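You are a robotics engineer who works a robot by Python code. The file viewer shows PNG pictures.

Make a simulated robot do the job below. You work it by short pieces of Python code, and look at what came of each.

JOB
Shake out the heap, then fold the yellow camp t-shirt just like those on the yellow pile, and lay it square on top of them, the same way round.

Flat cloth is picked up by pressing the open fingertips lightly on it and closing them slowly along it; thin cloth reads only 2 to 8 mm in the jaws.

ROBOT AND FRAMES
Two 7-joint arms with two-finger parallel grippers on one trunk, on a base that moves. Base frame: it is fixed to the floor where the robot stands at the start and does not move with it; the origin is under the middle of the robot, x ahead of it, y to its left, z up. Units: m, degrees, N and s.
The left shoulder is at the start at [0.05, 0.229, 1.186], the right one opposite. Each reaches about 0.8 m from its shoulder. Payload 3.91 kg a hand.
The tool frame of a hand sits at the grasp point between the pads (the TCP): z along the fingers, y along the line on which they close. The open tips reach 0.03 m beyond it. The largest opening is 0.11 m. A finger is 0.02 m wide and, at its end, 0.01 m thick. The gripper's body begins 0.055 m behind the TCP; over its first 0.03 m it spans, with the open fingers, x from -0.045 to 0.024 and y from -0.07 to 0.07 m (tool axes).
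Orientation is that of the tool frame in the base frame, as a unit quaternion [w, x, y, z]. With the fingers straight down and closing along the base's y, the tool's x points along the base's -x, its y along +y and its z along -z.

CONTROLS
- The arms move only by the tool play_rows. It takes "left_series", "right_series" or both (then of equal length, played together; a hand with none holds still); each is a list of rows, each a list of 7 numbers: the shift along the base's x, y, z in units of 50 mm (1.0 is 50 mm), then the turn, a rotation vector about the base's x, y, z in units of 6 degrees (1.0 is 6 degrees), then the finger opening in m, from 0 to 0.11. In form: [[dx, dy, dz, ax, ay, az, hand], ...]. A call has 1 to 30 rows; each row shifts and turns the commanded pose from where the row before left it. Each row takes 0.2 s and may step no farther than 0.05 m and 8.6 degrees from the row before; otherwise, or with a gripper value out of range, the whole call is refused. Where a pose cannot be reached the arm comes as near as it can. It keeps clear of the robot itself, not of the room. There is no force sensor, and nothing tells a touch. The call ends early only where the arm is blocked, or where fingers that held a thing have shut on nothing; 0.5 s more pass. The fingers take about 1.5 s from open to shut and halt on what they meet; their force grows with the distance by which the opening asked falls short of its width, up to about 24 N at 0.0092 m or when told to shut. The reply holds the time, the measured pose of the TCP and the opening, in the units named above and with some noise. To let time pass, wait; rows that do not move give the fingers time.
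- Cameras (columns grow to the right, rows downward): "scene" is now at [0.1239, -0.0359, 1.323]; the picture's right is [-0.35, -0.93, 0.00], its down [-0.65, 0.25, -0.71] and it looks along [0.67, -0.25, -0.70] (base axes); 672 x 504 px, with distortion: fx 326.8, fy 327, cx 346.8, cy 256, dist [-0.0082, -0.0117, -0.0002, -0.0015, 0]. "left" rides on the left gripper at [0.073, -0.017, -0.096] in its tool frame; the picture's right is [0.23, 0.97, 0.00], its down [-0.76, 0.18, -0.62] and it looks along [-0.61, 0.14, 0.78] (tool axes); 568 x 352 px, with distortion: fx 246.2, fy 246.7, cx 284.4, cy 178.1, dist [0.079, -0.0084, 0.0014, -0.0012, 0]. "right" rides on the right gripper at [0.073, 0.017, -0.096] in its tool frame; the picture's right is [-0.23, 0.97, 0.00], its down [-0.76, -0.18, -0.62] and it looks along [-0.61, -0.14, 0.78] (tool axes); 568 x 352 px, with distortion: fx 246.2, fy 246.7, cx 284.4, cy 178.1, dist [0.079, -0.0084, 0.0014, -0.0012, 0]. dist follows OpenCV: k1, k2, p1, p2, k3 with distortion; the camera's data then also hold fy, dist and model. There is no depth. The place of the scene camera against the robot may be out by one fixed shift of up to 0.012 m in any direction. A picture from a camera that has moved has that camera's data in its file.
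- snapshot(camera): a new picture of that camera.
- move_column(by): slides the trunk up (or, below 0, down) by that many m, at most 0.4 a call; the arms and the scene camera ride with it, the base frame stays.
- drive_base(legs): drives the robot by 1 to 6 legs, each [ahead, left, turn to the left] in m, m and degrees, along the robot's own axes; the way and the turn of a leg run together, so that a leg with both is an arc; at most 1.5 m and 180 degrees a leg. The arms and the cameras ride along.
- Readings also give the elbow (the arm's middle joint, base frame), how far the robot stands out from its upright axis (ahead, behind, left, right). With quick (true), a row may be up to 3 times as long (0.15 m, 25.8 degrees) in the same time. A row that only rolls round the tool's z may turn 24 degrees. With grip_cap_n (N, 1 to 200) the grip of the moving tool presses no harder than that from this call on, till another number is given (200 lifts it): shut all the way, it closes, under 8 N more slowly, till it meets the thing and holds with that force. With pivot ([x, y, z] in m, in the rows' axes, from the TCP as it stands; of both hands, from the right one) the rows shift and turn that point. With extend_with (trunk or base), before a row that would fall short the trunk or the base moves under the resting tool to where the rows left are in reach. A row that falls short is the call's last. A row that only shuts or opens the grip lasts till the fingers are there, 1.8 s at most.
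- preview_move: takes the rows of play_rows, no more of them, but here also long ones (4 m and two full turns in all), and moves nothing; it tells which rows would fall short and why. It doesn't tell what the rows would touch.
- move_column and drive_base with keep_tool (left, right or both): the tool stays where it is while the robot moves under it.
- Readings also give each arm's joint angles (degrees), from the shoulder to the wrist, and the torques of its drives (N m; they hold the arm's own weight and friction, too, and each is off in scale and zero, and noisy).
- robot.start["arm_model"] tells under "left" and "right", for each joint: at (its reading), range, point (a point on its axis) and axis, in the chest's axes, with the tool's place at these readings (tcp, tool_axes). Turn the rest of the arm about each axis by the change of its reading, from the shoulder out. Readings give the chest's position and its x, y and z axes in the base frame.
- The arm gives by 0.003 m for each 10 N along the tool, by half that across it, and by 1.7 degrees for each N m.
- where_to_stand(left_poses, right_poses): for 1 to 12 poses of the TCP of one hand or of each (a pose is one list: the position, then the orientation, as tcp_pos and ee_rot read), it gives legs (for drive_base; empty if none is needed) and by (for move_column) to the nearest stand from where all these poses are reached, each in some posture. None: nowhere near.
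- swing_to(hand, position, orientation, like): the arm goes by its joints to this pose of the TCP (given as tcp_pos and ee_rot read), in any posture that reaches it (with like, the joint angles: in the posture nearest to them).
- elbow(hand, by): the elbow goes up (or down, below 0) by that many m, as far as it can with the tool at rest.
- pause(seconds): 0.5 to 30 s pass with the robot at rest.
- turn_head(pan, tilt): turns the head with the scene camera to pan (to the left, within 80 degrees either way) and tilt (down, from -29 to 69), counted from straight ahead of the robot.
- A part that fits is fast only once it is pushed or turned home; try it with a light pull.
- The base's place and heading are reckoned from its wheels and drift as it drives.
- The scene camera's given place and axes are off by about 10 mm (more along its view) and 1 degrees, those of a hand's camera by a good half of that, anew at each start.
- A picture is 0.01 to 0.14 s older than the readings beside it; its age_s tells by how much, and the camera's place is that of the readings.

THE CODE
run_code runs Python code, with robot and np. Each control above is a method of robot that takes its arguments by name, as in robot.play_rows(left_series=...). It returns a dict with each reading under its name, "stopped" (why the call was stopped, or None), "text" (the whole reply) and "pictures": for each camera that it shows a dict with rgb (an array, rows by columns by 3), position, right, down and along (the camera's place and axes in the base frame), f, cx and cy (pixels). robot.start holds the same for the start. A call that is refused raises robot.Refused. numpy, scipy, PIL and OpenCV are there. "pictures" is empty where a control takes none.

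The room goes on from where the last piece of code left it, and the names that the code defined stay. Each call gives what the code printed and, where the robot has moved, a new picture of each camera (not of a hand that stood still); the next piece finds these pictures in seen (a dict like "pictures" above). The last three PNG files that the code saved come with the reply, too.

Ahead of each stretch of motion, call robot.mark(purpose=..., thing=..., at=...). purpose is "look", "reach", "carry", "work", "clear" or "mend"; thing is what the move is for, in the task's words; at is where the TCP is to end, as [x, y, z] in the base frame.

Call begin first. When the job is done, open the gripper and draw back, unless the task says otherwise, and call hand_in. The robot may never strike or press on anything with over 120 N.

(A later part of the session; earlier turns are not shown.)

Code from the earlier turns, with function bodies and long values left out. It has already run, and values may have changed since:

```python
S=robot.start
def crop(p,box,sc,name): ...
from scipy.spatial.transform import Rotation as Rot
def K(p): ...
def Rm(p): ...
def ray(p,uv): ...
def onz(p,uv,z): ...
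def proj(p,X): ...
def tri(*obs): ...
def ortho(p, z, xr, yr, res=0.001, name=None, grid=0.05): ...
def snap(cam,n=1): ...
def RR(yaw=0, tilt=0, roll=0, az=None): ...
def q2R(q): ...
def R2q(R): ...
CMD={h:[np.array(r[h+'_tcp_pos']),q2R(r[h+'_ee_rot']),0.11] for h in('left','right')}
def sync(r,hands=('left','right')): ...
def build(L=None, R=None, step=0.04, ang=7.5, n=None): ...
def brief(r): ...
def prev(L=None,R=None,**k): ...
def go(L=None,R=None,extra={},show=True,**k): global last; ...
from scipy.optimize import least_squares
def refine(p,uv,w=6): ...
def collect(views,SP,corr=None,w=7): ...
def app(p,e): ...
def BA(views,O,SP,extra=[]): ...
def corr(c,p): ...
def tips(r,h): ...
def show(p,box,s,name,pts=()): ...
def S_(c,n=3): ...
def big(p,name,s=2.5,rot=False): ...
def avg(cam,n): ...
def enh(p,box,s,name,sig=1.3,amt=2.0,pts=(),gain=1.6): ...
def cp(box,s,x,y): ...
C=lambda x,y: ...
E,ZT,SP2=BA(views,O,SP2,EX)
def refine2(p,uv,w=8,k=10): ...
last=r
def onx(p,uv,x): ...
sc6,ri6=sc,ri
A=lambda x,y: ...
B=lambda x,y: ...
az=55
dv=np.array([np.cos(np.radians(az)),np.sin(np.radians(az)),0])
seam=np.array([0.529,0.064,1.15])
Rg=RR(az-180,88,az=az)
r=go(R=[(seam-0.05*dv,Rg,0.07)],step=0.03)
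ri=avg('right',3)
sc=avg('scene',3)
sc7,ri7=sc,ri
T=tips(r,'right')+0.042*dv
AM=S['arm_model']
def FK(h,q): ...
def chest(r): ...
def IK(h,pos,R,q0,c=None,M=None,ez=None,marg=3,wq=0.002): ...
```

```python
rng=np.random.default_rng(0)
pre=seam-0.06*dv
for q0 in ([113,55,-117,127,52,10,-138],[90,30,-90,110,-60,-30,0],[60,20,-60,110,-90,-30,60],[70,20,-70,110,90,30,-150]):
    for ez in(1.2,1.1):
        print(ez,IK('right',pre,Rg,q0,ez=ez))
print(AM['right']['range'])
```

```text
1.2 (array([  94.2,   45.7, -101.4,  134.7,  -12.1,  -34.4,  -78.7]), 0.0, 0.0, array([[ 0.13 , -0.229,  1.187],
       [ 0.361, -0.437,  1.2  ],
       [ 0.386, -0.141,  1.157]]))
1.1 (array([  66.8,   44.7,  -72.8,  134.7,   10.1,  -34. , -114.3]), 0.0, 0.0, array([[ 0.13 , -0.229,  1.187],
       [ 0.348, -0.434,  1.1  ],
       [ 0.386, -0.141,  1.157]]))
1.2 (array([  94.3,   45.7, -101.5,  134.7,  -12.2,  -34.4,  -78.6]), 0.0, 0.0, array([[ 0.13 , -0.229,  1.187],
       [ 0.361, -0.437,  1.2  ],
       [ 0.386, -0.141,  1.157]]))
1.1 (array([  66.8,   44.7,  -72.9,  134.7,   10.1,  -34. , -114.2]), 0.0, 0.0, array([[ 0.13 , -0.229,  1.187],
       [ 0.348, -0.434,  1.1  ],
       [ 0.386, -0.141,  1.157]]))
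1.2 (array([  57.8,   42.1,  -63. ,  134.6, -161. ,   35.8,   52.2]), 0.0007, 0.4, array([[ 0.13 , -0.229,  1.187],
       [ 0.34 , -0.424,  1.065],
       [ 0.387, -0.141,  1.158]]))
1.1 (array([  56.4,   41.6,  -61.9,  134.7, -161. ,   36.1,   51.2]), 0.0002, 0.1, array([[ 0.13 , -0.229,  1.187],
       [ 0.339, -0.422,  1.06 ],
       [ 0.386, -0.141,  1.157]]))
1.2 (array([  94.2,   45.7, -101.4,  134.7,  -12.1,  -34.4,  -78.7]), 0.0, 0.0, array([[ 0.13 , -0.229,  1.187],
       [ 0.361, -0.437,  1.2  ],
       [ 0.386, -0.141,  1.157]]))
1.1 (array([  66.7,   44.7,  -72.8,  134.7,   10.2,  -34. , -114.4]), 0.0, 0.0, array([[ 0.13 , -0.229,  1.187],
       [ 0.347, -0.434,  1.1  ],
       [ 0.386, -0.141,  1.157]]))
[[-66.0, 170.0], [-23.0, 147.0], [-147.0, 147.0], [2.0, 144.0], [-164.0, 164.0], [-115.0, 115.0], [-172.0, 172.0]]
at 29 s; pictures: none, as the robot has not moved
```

```python
from scipy.spatial.transform import Slerp
def track(h,q,wps,c=None,M=None,n=4,pr=True):
    if c is None: c,M=chest(last)
    p,R,_,_=FK(h,q);p=c+M@p;R=Rot.from_matrix(M@R);out=[]
    for w in wps:
        P,RQ=np.array(w[0]),w[1];worst=(0,0)
        for k in range(1,n+1):
            s=k/n;q,e,ea,pts=IK(h,p+(P-p)*s,Rot.from_rotvec((RQ*R.inv()).as_rotvec()*s)*R,q,c,M);worst=(max(worst[0],e),max(worst[1],ea));out.append((q,pts))
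        p,R=P,RQ
        if pr: print('  ',P.round(3),q,worst,'elb',pts[1],'wr',pts[2])
    return out
for tl in(88,75):
  Rg=RR(az-180,tl,az=az)
  for q0 in([66.8,44.7,-72.8,134.7,10,-34,-114],[57.8,42.1,-63,134.6,-150,36,52]):
    q=IK('right',pre,Rg,q0,ez=1.1);print(tl,q[:3])
    track('right',q[0],[(seam,Rg),((0.5,-0.1,1.3),RR(-90,35,az=0)),((0.4,-0.11,1.0),RR(-90,20,az=0)),((0.79,-0.11,0.88),RR(-90,35,az=0))])
Rg=RR(az-180,85,az=az)
qa=np.array(last['right_joint angles'])
for qb in([66.8,44.7,-72.8,134.7,10,-34,-114],[57.8,42.1,-63,134.6,-150,36,52]):
    qb=IK('right',pre,Rg,qb,ez=1.1)[0];print(qb)
    for s in np.linspace(0,1,7):
        p,R,pts,_=FK('right',qa+(qb-qa)*s);c,M=chest(last);print('   ',(c+p).round(2),(c+pts[3]).round(2))
```

```text
88 (array([  66.7,   44.7,  -72.8,  134.7,   10.2,  -34. , -114.4]), 0.0, 0.0)
   [0.529 0.064 1.15 ] [  69.1   33.4  -74.5  124.    10.   -34.7 -115.5] (0, 0) elb [ 0.384 -0.384  1.096] wr [ 0.42  -0.092  1.157]
   [ 0.5 -0.1  1.3] [ 125.9   29.5  -77.7  116.    90.  -104.2 -169. ] (0.0382, 16.7) elb [ 0.354 -0.365  1.354] wr [ 0.348 -0.072  1.423]
   [ 0.4  -0.11  1.  ] [ 133.3   22.3 -131.5  141.    79.7  -53.4 -156.1] (0.0247, 10.4) elb [ 0.352 -0.333  1.378] wr [ 0.339 -0.108  1.179]
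   [ 0.79 -0.11  0.88] [  94.9    5.6 -144.    60.6   56.9  -26.3 -169. ] (0.0187, 11.5) elb [ 0.44  -0.247  1.197] wr [ 0.635 -0.116  1.009]
88 (array([  56.4,   41.6,  -61.9,  134.7, -161. ,   36.1,   51.2]), 0.0002, 0.1)
   [0.529 0.064 1.15 ] [  57.7   29.6  -62.5  123.9 -161.    37.4   46.6] (0, 0) elb [ 0.371 -0.367  1.046] wr [ 0.42  -0.092  1.157]
   [ 0.5 -0.1  1.3] [116.8  29.9 -67.  106.8 -91.5 110.1 -14.8] (0, 0) elb [ 0.375 -0.368  1.319] wr [ 0.391 -0.1    1.456]
   [ 0.4  -0.11  1.  ] [ 104.    36.4 -105.   141.  -106.9   82.5   16.4] (0.0026, 0.7) elb [ 0.385 -0.397  1.245] wr [ 0.339 -0.108  1.179]
   [ 0.79 -0.11  0.88] [  80.7    8.2 -107.    42.4 -110.2   44.3  -40.3] (0, 0) elb [ 0.435 -0.254  1.131] wr [ 0.681 -0.11   1.036]
75 (array([  67.3,   40.8,  -63.6,  134. ,   39.2,  -47.7, -135.6]), 0.0, 0.0)
   [0.529 0.064 1.15 ] [  69.5   29.9  -66.2  123.    36.8  -47.9 -136.7] (0, 0) elb [ 0.394 -0.368  1.097] wr [ 0.424 -0.086  1.199]
   [ 0.5 -0.1  1.3] [ 125.9   29.5  -77.7  116.    90.  -104.2 -169. ] (0.0382, 16.7) elb [ 0.354 -0.365  1.354] wr [ 0.348 -0.072  1.423]
   [ 0.4  -0.11  1.  ] [ 133.3   22.3 -131.5  141.    79.7  -53.4 -156.1] (0.0247, 10.4) elb [ 0.352 -0.333  1.378] wr [ 0.339 -0.108  1.179]
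   [ 0.79 -0.11  0.88] [  94.9    5.6 -144.    60.6   56.9  -26.3 -169. ] (0.0187, 11.5) elb [ 0.44  -0.247  1.197] wr [ 0.635 -0.116  1.009]
75 (array([  67.3,   40.8,  -63.6,  134. , -140.9,   47.7,   44.4]), 0.0, 0.0)
   [0.529 0.064 1.15 ] [  69.5   29.9  -66.2  123.  -143.3   47.9   43.3] (0, 0) elb [ 0.394 -0.368  1.097] wr [ 0.424 -0.086  1.199]
   [ 0.5 -0.1  1.3] [116.9  29.9 -67.1 106.8 -91.5 110.  -14.8] (0, 0) elb [ 0.375 -0.368  1.32 ] wr [ 0.391 -0.1    1.456]
   [ 0.4  -0.11  1.  ] [ 105.1   36.1 -106.   141.  -106.7   81.5   16.6] (0.0026, 0.7) elb [ 0.384 -0.396  1.25 ] wr [ 0.339 -0.108  1.179]
   [ 0.79 -0.11  0.88] [  81.     8.1 -107.8   42.4 -109.6   44.1  -40.1] (0, 0) elb [ 0.435 -0.254  1.132] wr [ 0.681 -0.11   1.036]
[  66.8   44.1  -70.6  134.8   18.4  -36.5 -120.7]
    [ 0.49 -0.03  1.16] [ 0.31 -0.47  1.25]
    [ 0.54 -0.15  1.15] [ 0.23 -0.51  1.26]
    [ 0.55 -0.24  1.15] [ 0.17 -0.54  1.22]
    [ 0.55 -0.26  1.13] [ 0.15 -0.54  1.15]
    [ 0.56 -0.2   1.12] [ 0.19 -0.52  1.09]
    [ 0.54 -0.1   1.13] [ 0.27 -0.48  1.07]
    [0.49 0.01 1.15] [ 0.35 -0.43  1.1 ]
[  65.9   43.8  -69.7  134.8 -161.    36.7   58.2]
    [ 0.49 -0.03  1.16] [ 0.31 -0.47  1.25]
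    [ 0.5  -0.13  1.16] [ 0.23 -0.51  1.26]
    [ 0.49 -0.19  1.14] [ 0.17 -0.54  1.22]
    [ 0.49 -0.2   1.1 ] [ 0.15 -0.54  1.15]
    [ 0.5  -0.16  1.08] [ 0.19 -0.52  1.09]
    [ 0.51 -0.08  1.1 ] [ 0.26 -0.48  1.07]
    [0.49 0.02 1.15] [ 0.35 -0.43  1.1 ]
at 29 s; pictures: none, as the robot has not moved
```

```python
def go(L=None,R=None,extra={},show=True,force=False,**k):
    global last
    rows,cur=build(L,R,**k);N=len(next(iter(rows.values())))
    for s in range(0,N,30):
        a={h+'_series':v[s:s+30] for h,v in rows.items()}
        if not extra:
            t=robot.preview_move(**a)['text']
            if 'every row is in reach' not in t and not force:
                print('NOT PLAYED from row',s,t)
                if s: sync(last,rows.keys())
                return None
        r=robot.play_rows(**a,**extra);last=r
        if r['stopped'] or 'out of reach' in r['text']:
            print(r['text']);sync(r,rows.keys());return r
    for h in cur: CMD[h]=cur[h]
    if show: brief(r)
    return r
Rg=RR(az-180,77,az=az);dz=Rg.apply([0,0,1]);pre=seam-0.062*dz
qb=IK('right',pre,Rg,[67,41,-64,134,-143,47,44],ez=1.11);print(qb)
robot.mark(purpose="reach",thing="other shoulder of the yellow camp t-shirt",at=(seam-0.008*dz).tolist())
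r=robot.swing_to(hand='right',position=pre.tolist(),orientation=R2q(Rg),like=qb[0].tolist());last=r
CMD['right']=[pre,Rg,0.07];brief(r)
ri=avg('right',3);sc=avg('scene',3);sc8,ri8=sc,ri
T=tips(r,'right')+0.054*dz
enh(ri,(130,0,470,260),4,'a.png',sig=0.9,amt=0.8,gain=1.3,pts=T)
enh(sc,(220,180,420,400),5,'b.png',sig=0.9,amt=0.8,gain=1.3,pts=T)
```

```text
(array([  69.6,   41.4,  -64.3,  134.2, -141.6,   46.2,   46.9]), 0.0, 0.0, array([[ 0.13 , -0.229,  1.187],
       [ 0.362, -0.421,  1.11 ],
       [ 0.388, -0.137,  1.207]]))
t 34.8 stopped None
left [0.5395, 0.1205, 1.3604] err [-0.5  0.5  0.4] rot err 0.2 w 0.0043 q [140.5, 14.6, -109.1, 55.4, -46.6, 113.9, -48.3] tq [10.84, 0.79, 2.57, -3.3, -0.02, -0.21, 0.18] elb [0.329, 0.289, 1.4171]
right [0.4951, 0.0146, 1.164] err [0.8 0.1 0.1] rot err 0.2 w 0.0699 q [86.4, 45.2, -81.4, 134.1, -148.1, 38.5, 62.4] tq [9.81, 1.63, 6.53, -0.05, -0.61, -0.25, -0.07] elb [0.3629, -0.435, 1.174]
base [0.0813, 0.0014, -0.1] chest [0.0806, 0.0001, 1.1854] out [0.52, 0.3, 0.36, 0.5]
at 35 s; pictures: scene, right, a.png, b.png
```

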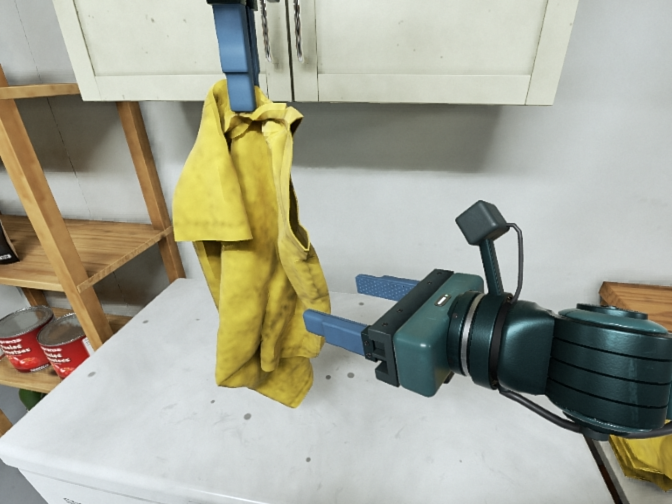

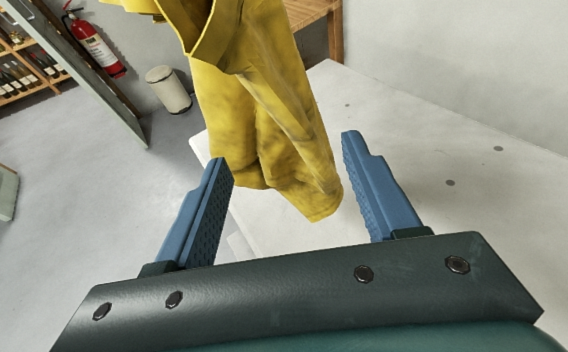

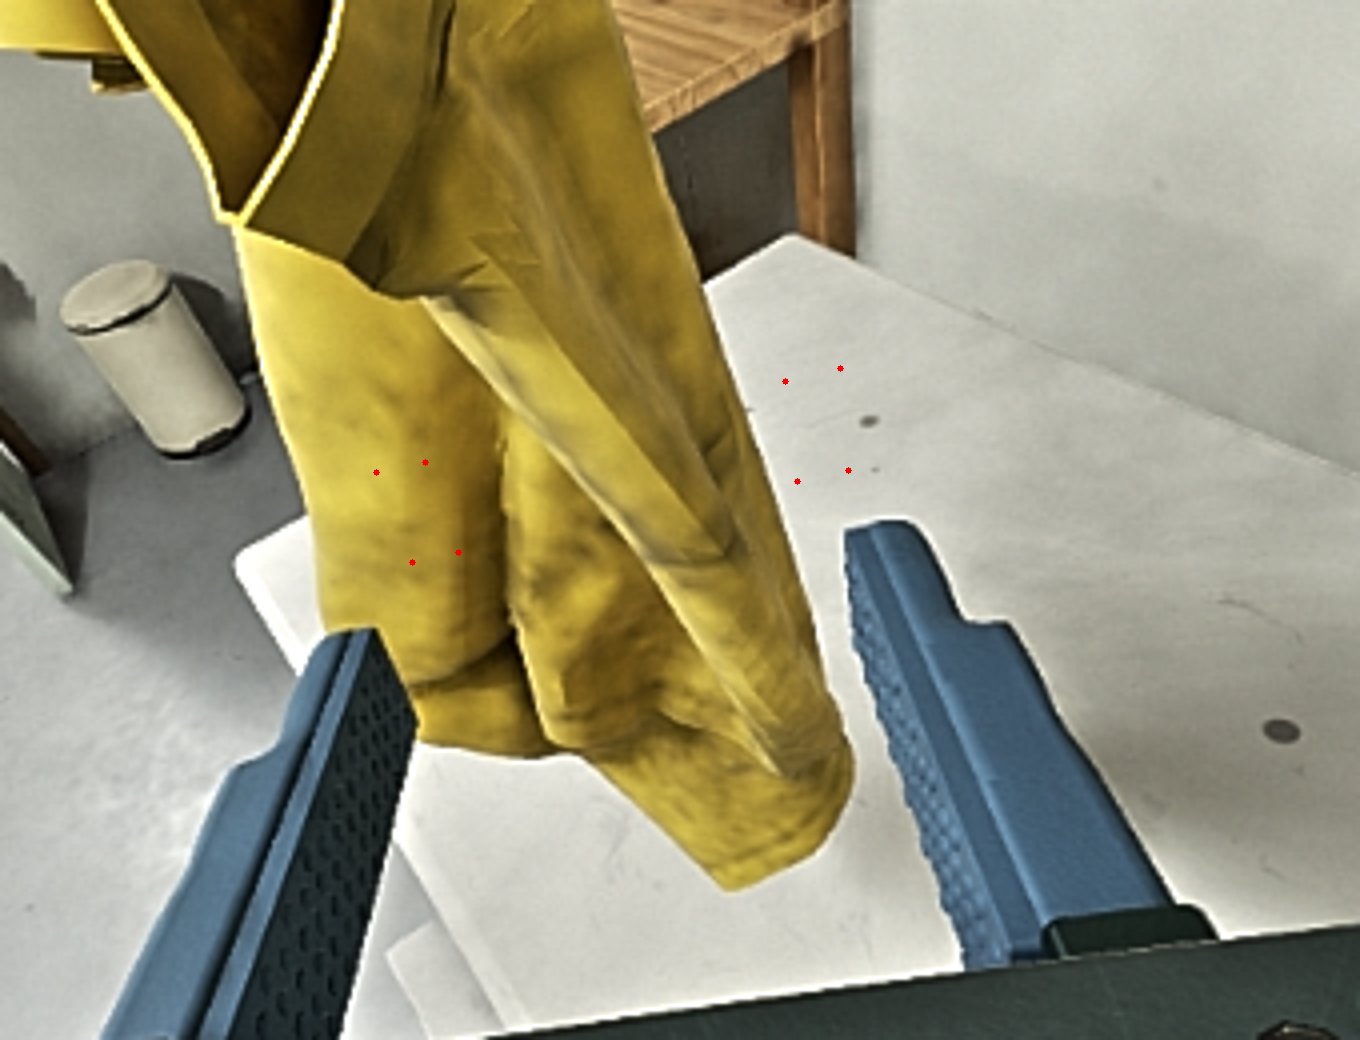

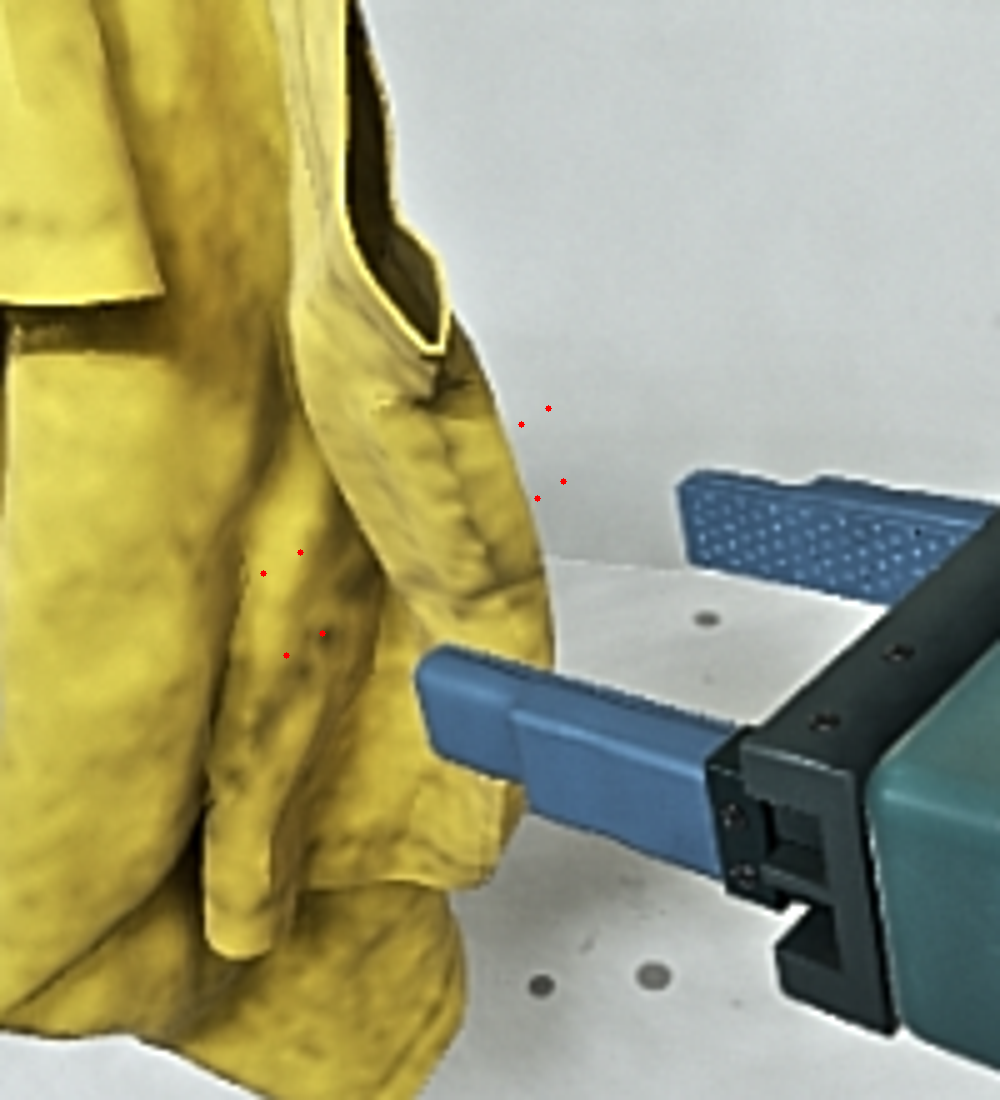

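```python
J=tri((ri6,(340,86.5)),(ri7,cp((130,0),4,712,450)),(ri8,cp((130,0),4,660,562)),(sc8,cp((220,180),5,500,587)));print(J)
tg=seam-0.005*dz+np.array([0.002,0,0.002])
r=go(R=[(tg,None,None),(None,None,0.0),(None,None,0.0)],step=0.02,n=[0,6,2])
ri=avg('right',2);sc=avg('scene',2)
enh(ri,(130,0,470,260),3,'a.png',sig=0.9,amt=0.8,gain=1.3)
```

```text
(array([0.5339, 0.0637, 1.1381]), [0.0019, 0.0021, 0.0028, 0.0033])
t 43.5 stopped None
left [0.5396, 0.1206, 1.3604] err [-0.4  0.6  0.4] rot err 0.2 w 0.0043 q [140.5, 14.7, -109.1, 55.5, -46.6, 113.8, -48.2] tq [10.87, 1.06, 2.3, -3.14, 0.0, -0.17, 0.18] elb [0.329, 0.289, 1.4171]
right [0.5285, 0.0602, 1.1525] err [ 0.3  0.2 -0.6] rot err 0.2 w 0.0035 q [84.7, 34.7, -82.7, 123.7, -151.5, 38.2, 62.3] tq [11.55, 1.81, 6.99, 0.65, -0.52, -0.34, -0.03] elb [0.396, -0.3891, 1.164]
base [0.0813, 0.0014, -0.1] chest [0.0808, 0.0002, 1.1859] out [0.52, 0.3, 0.36, 0.45]
at 44 s; pictures: scene, right, a.png
```

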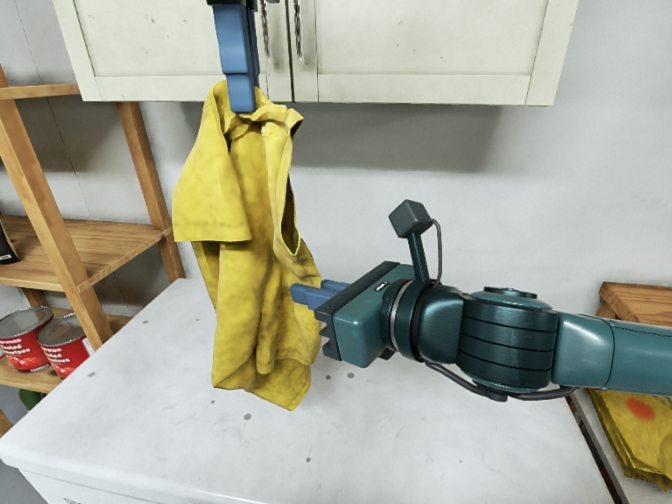

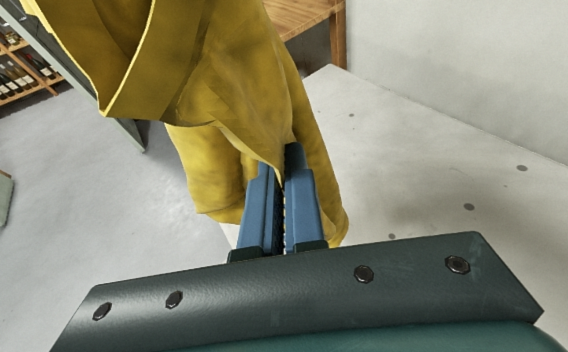

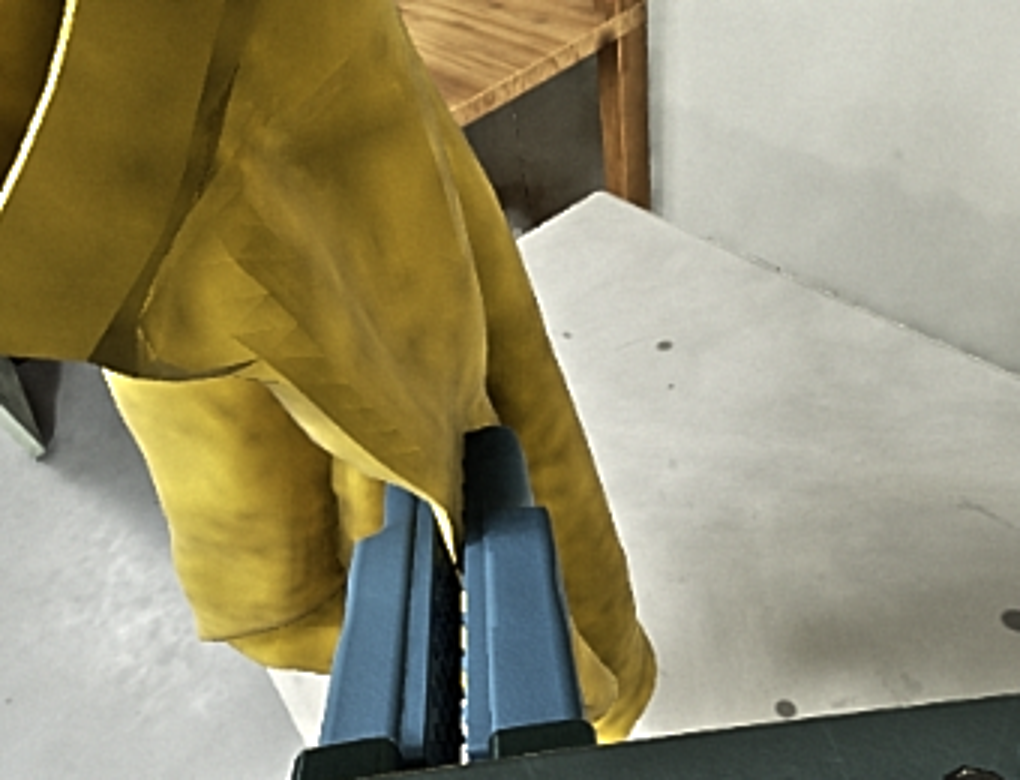

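```python
def RH(side,lean,tilt,yaw=0):
    s=1 if side=='left' else -1
    return Rot.from_euler('z',yaw,degrees=True)*Rot.from_euler('y',-tilt,degrees=True)*Rot.from_euler('x',-s*lean,degrees=True)*RR(90*s)
def T_(tip,R,w=None): return (np.array(tip,float)-R.apply([0,0,0.03]),R,w)
def tip(h): return CMD[h][0]+CMD[h][1].apply([0,0,0.03])
print(tip('left'),tip('right'),np.linalg.norm(tip('left')-tip('right')))
Lw=[T_((0.53,0.11,1.32),RH('left',9,12)),T_((0.52,0.095,1.30),RH('left',18,25))]
Rw=[T_((0.53,-0.03,1.2),RH('right',50,25)),T_((0.52,-0.095,1.30),RH('right',18,25))]
robot.mark(purpose="work",thing="spread the t-shirt by its shoulders to shake it out",at=Rw[-1][0].tolist())
r=go(L=Lw,R=Rw,step=0.03)
sc=avg('scene',2);big(sc,'a.png',2)
```

```text
[0.54 0.12 1.33] [0.54497189 0.08395393 1.14637622] 0.187194364416009
t 46.4 stopped None
left [0.5076, 0.1045, 1.3267] err [-0.3  0.2  0.8] rot err 0.2 w 0.0043 q [146.7, 37.6, -105.2, 97.2, -54.9, 77.1, -34.3] tq [7.66, -1.58, 3.61, -4.07, -0.12, -0.48, 0.14] elb [0.276, 0.4029, 1.3979]
right [0.5084, -0.1043, 1.3263] err [ 0.5 -0.   0.4] rot err 0.5 w 0.0035 q [139.9, 38.4, -96.1, 96.9, -60.2, 81.9, -31.2] tq [9.27, 0.3, 5.05, -3.3, -0.34, -0.45, 0.04] elb [0.296, -0.4061, 1.379]
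base [0.0812, 0.0014, -0.1] chest [0.0808, 0.0001, 1.1855] out [0.46, 0.3, 0.47, 0.47]
at 47 s; pictures: scene, right, left, a.png
```

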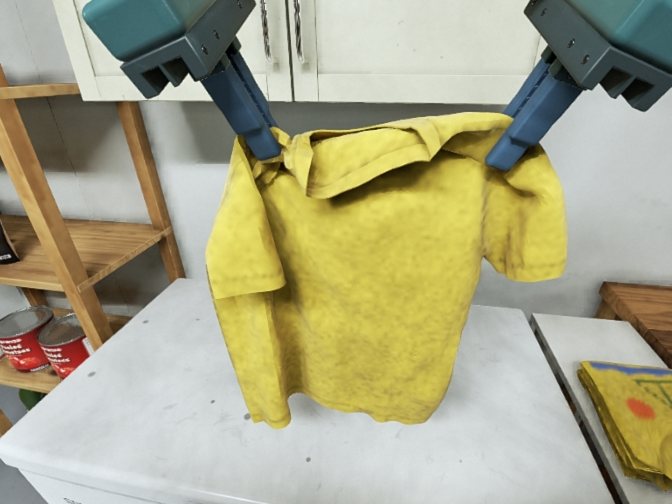

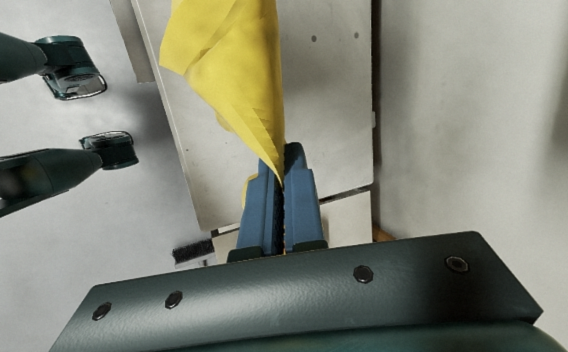

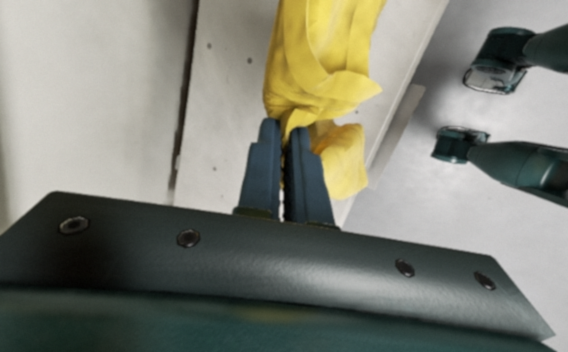

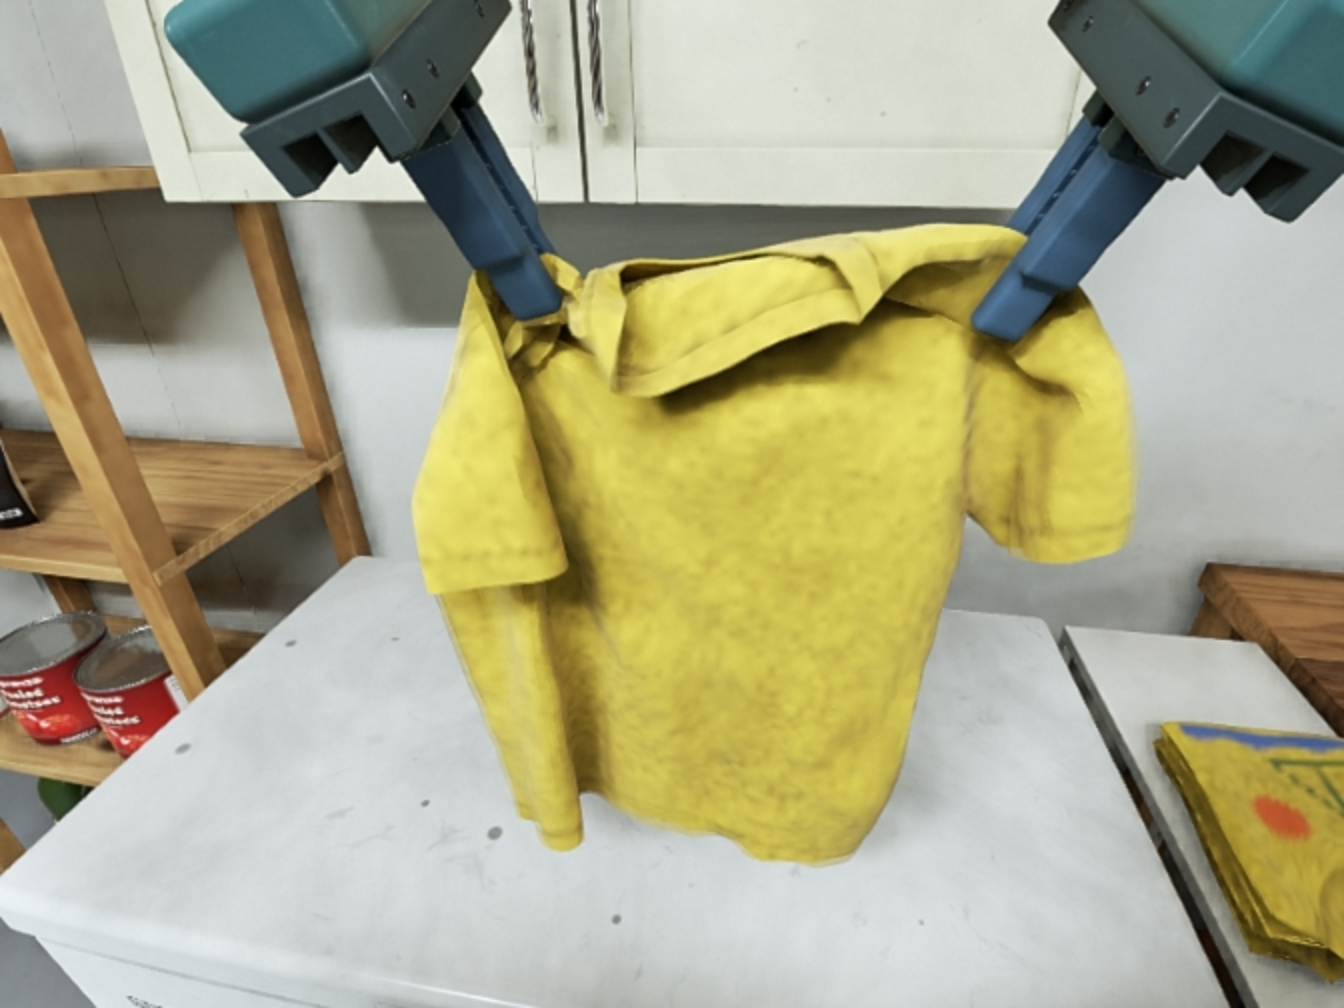

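```python
sc9=sc;le9=avg('left',2);ri9=avg('right',2)
print('wheels L cam',onz(le9,[(432,140),(464,80),(490,28)],0.12).round(3))
print('wheels R cam',onz(ri9,[(137,150),(108,85),(85,37)],0.12).round(3))
print('freezer edge',onz(ri9,[(152,83),(197,228),(160,100)],ZT).round(3))
enh(sc9,(190,100,340,320),5,'a.png',sig=0.9,amt=0.8,gain=1.3)
robot.mark(purpose="work",thing="shake out the yellow camp t-shirt",at=[0.5,0.11,1.33])
r=go(L=[T_((0.51,0.103,1.30),RH('left',18,18))],R=[T_((0.51,-0.103,1.30),RH('right',18,18))],n=[2])
sc=avg('scene',1);big(sc,'b.png',2)
```

```text
wheels L cam [[ 0.211  0.166  0.12 ]
 [ 0.198 -0.091  0.12 ]
 [ 0.196 -0.273  0.12 ]]
wheels R cam [[ 0.22  -0.171  0.12 ]
 [ 0.222  0.109  0.12 ]
 [ 0.22   0.282  0.12 ]]
freezer edge [[ 0.433  0.009  0.844]
 [ 0.412 -0.32   0.844]
 [ 0.435 -0.024  0.844]]
t 49.3 stopped None
left [0.5002, 0.1114, 1.328] err [-1.  -0.9  0.9] rot err 0.3 w 0.0043 q [145.4, 37.3, -104.4, 93.5, -49.9, 82.6, -35.7] tq [8.97, -0.76, 3.51, -3.86, -0.32, -0.4, 0.17] elb [0.2822, 0.401, 1.3949]
right [0.5009, -0.1122, 1.327] err [-0.3  0.1 -0.1] rot err 0.4 w 0.0035 q [138.7, 38.2, -95.4, 93.3, -54.9, 86.9, -32.8] tq [9.64, 0.58, 5.08, -3.35, -0.24, -0.15, -0.04] elb [0.3009, -0.4049, 1.3771]
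base [0.0813, 0.0014, -0.1] chest [0.0807, 0.0, 1.1855] out [0.46, 0.3, 0.47, 0.47]
at 49 s; pictures: scene, right, left, a.png, b.png
```

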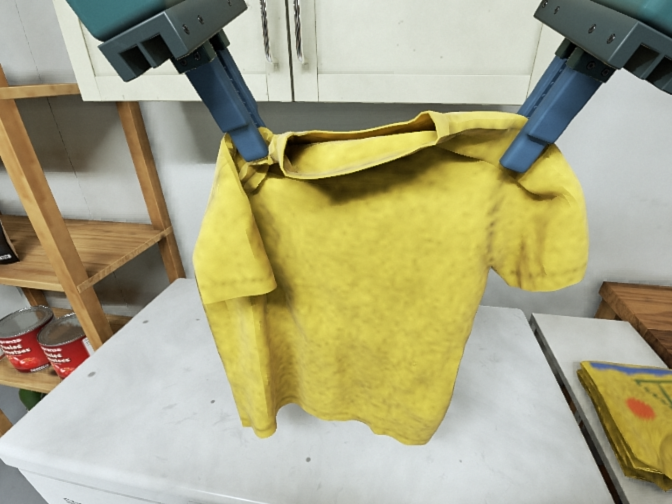

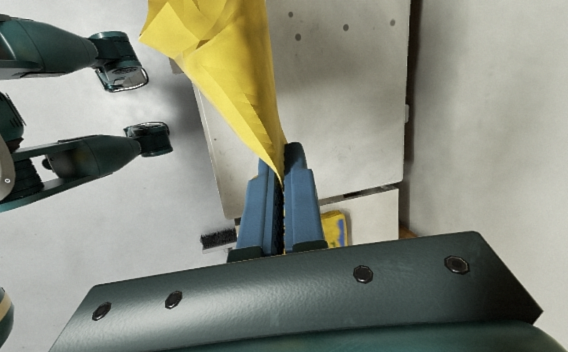

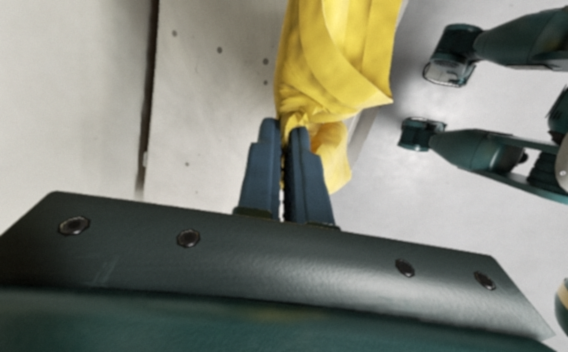

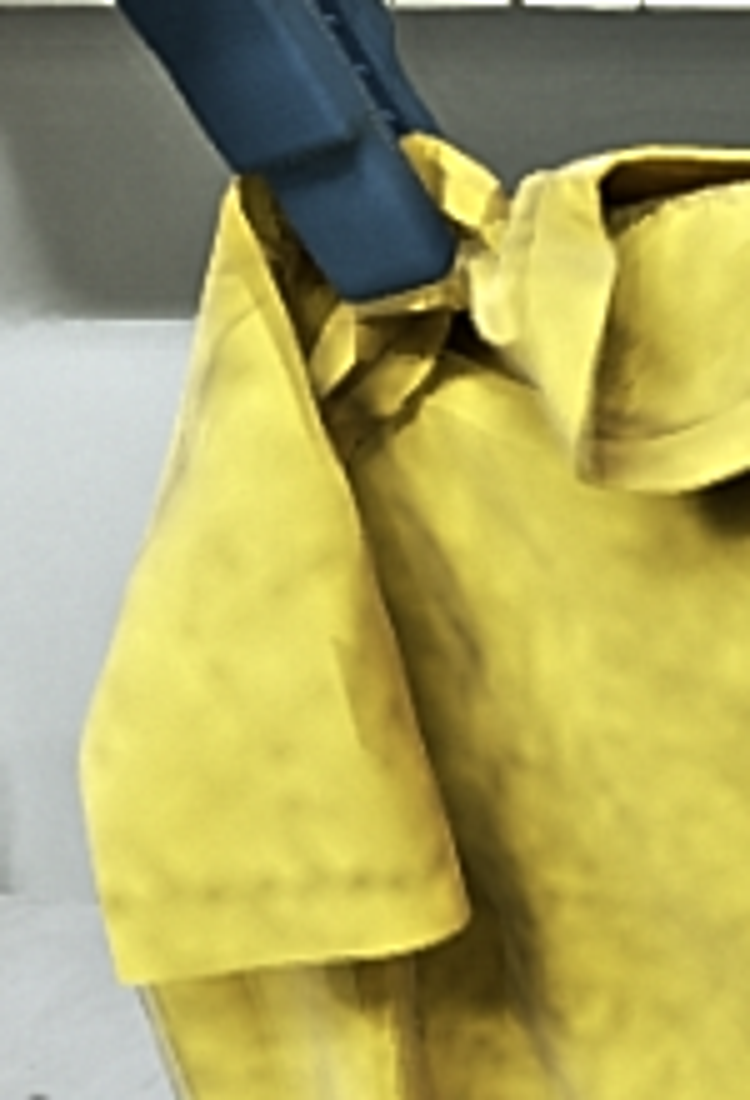

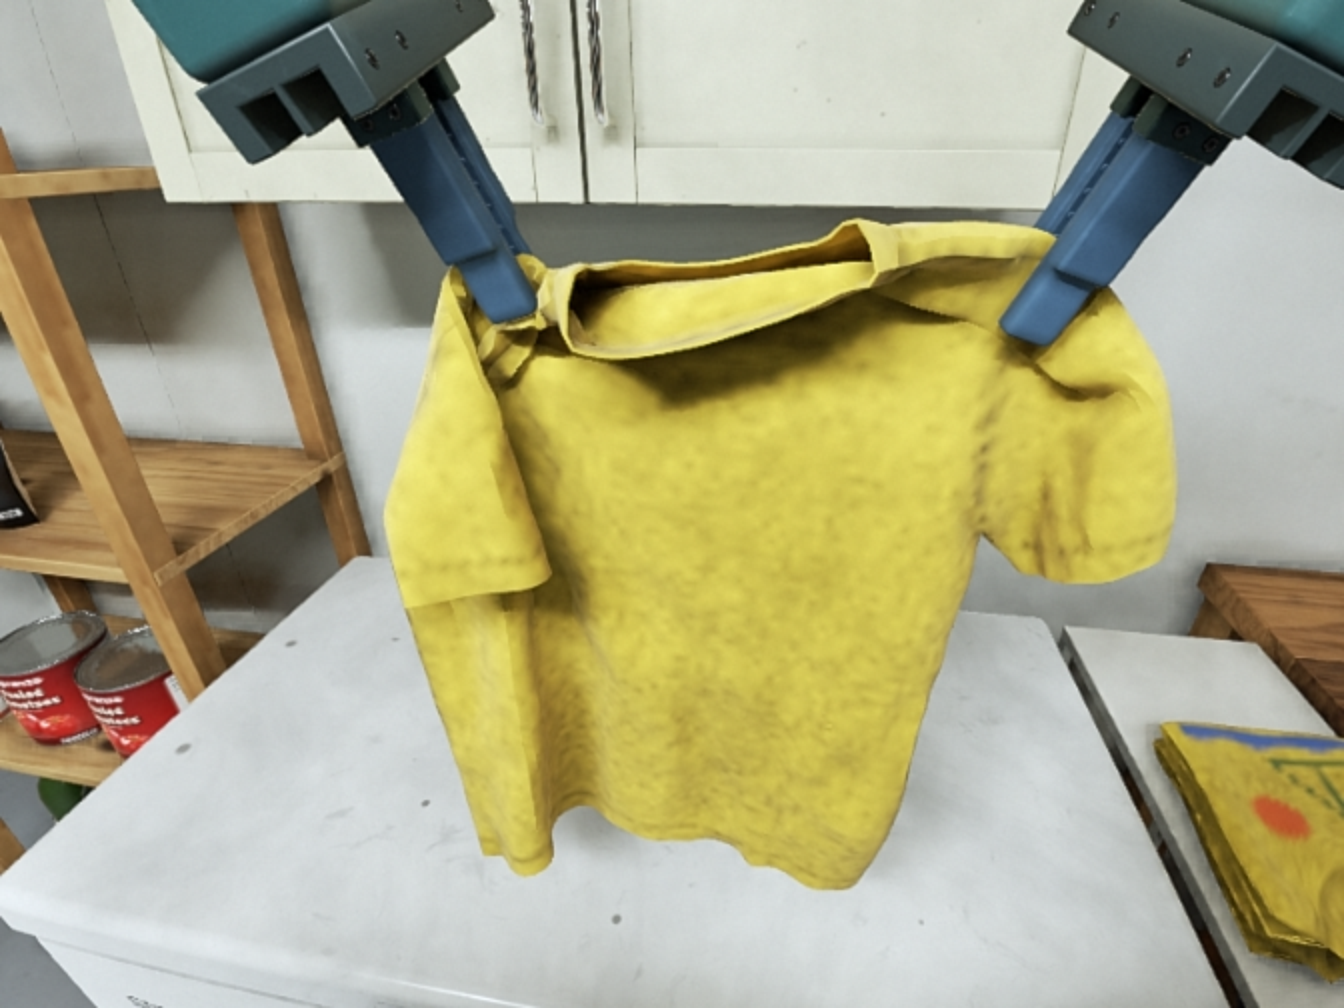

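```python
RgL=RR(120,77,az=-60);dzL=RgL.apply([0,0,1])
Lw=[T_((0.53,0.04,1.22),RH('left',50,25)),T_((0.535,-0.045,1.165),RgL)]
Rw=[T_((0.53,-0.10,1.32),RH('right',9,12)),T_((0.54,-0.10,1.33),RH('right',5,5))]
robot.mark(purpose="mend",thing="left shoulder of the t-shirt, bunched in the first pinch",at=Lw[-1][0].tolist())
r=go(L=Lw,R=Rw,step=0.03)
if r is not None:
    p=CMD['left'][0]
    r=go(L=[(None,None,0.035),(p-0.06*dzL+[0,0,-0.005],None,0.07)],n=[3,3])
    sc=avg('scene',2);big(sc,'a.png',2)
```

```text
t 52.1 stopped None
left [0.52, -0.0194, 1.1721] err [-0.4  0.3  0.4] rot err 0.2 w 0.0041 q [141.6, 25.8, -141.7, 126.4, -42.9, -27.5, -12.2] tq [9.31, 0.74, 2.73, -2.42, -0.09, -0.99, 0.14] elb [0.3201, 0.353, 1.399]
right [0.5376, -0.1025, 1.3591] err [ 0.2  0.1 -0.7] rot err 0.1 w 0.0035 q [137.4, 18.4, -99.0, 61.9, -52.1, 108.9, -41.4] tq [12.04, 2.54, 4.35, -2.86, -0.07, -0.14, -0.02] elb [0.336, -0.308, 1.405]
base [0.0813, 0.0015, -0.1] chest [0.0808, 0.0002, 1.1863] out [0.51, 0.3, 0.42, 0.38]
t 59.3 stopped None
left [0.4908, 0.0308, 1.18] err [-0.4 -0.1 -0.2] rot err 0.4 w 0.0702 q [143.0, 42.9, -140.7, 134.5, -41.1, -18.8, -23.4] tq [7.32, -2.09, 3.83, -2.48, -0.04, -1.0, 0.14] elb [0.2851, 0.4308, 1.3641]
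right [0.5375, -0.1027, 1.3593] err [ 0.1 -0.1 -0.5] rot err 0.2 w 0.0035 q [137.5, 18.3, -99.0, 61.7, -52.0, 109.0, -41.5] tq [12.2, 1.78, 4.21, -3.14, -0.02, -0.02, -0.03] elb [0.336, -0.308, 1.405]
base [0.0812, 0.0015, -0.1] chest [0.0805, -0.0001, 1.1854] out [0.51, 0.3, 0.5, 0.38]
at 59 s; pictures: scene, right, left, a.png
```

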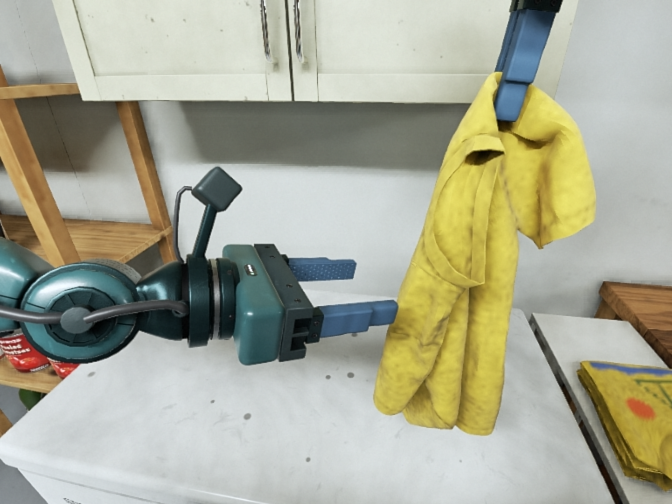

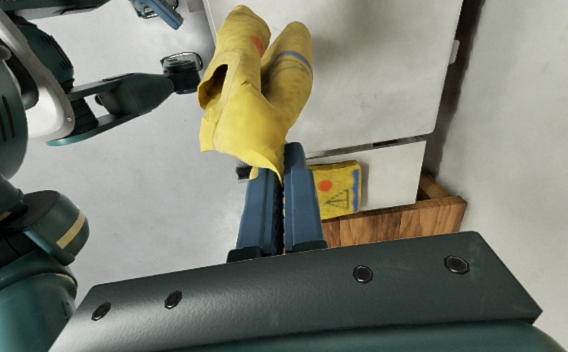

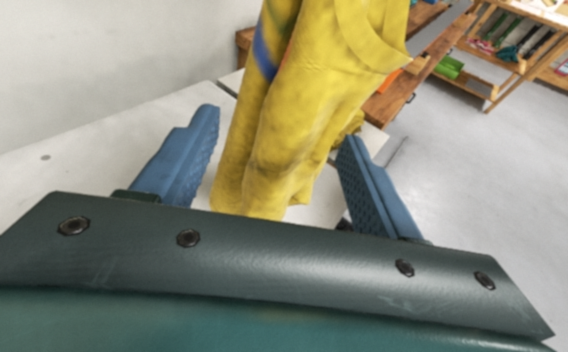

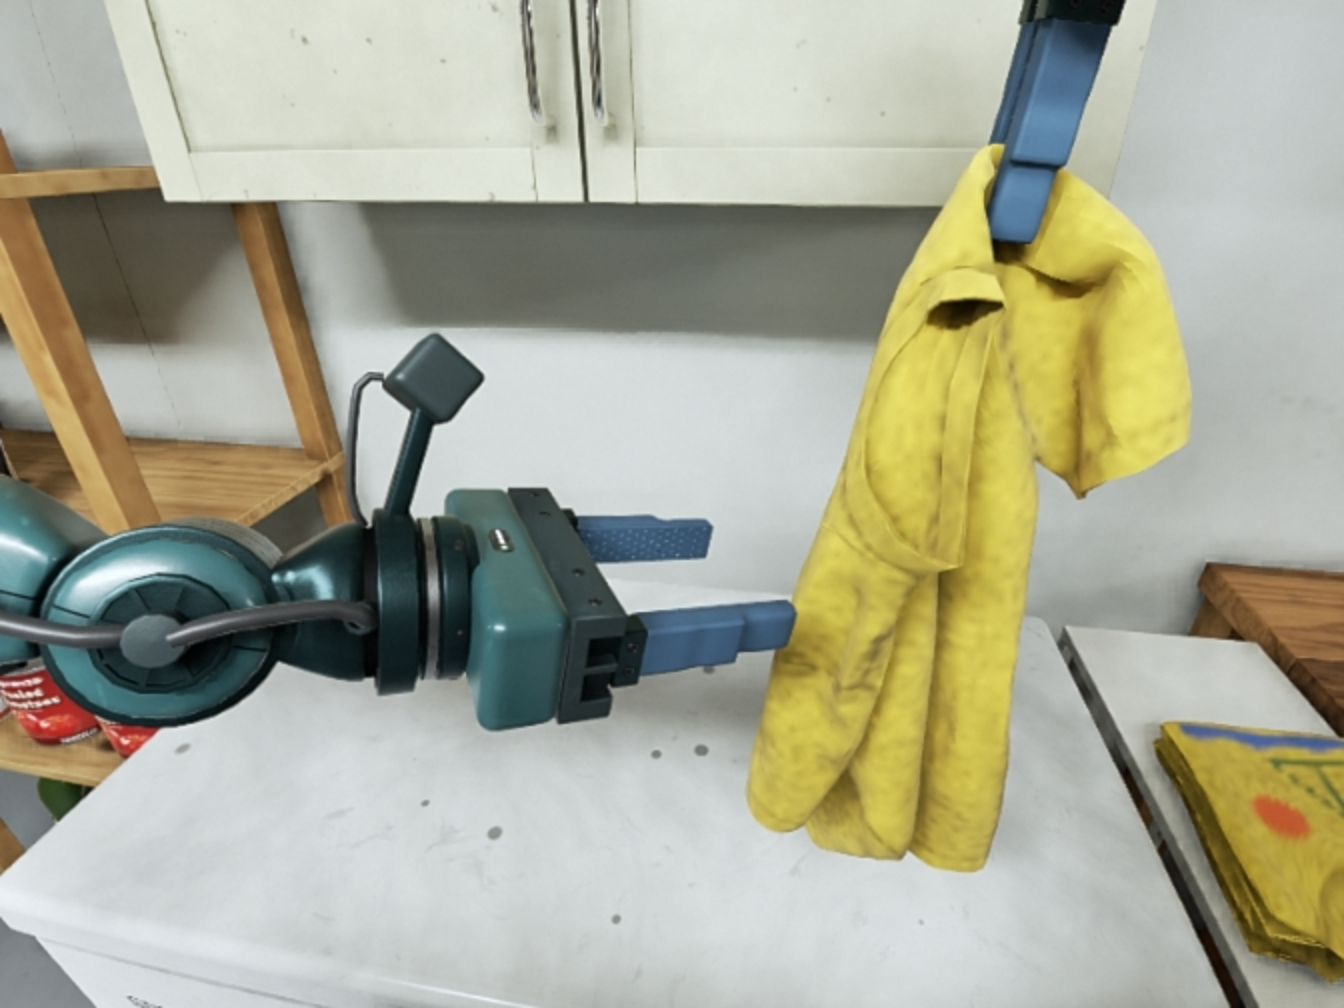

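```python
sc=avg('scene',6);le=avg('left',6);ri=avg('right',3);sc10,le10,ri10=sc,le,ri
enh(sc,(360,220,520,440),5,'a.png',sig=0.9,amt=0.8,gain=1.6)
enh(le,(200,0,440,230),5,'b.png',sig=1.3,amt=1.5,gain=1.6)
enh(ri,(170,0,330,190),5,'c.png',sig=0.9,amt=0.8,gain=1.4)
```

```text
at 61 s; pictures: a.png, b.png, c.png
```

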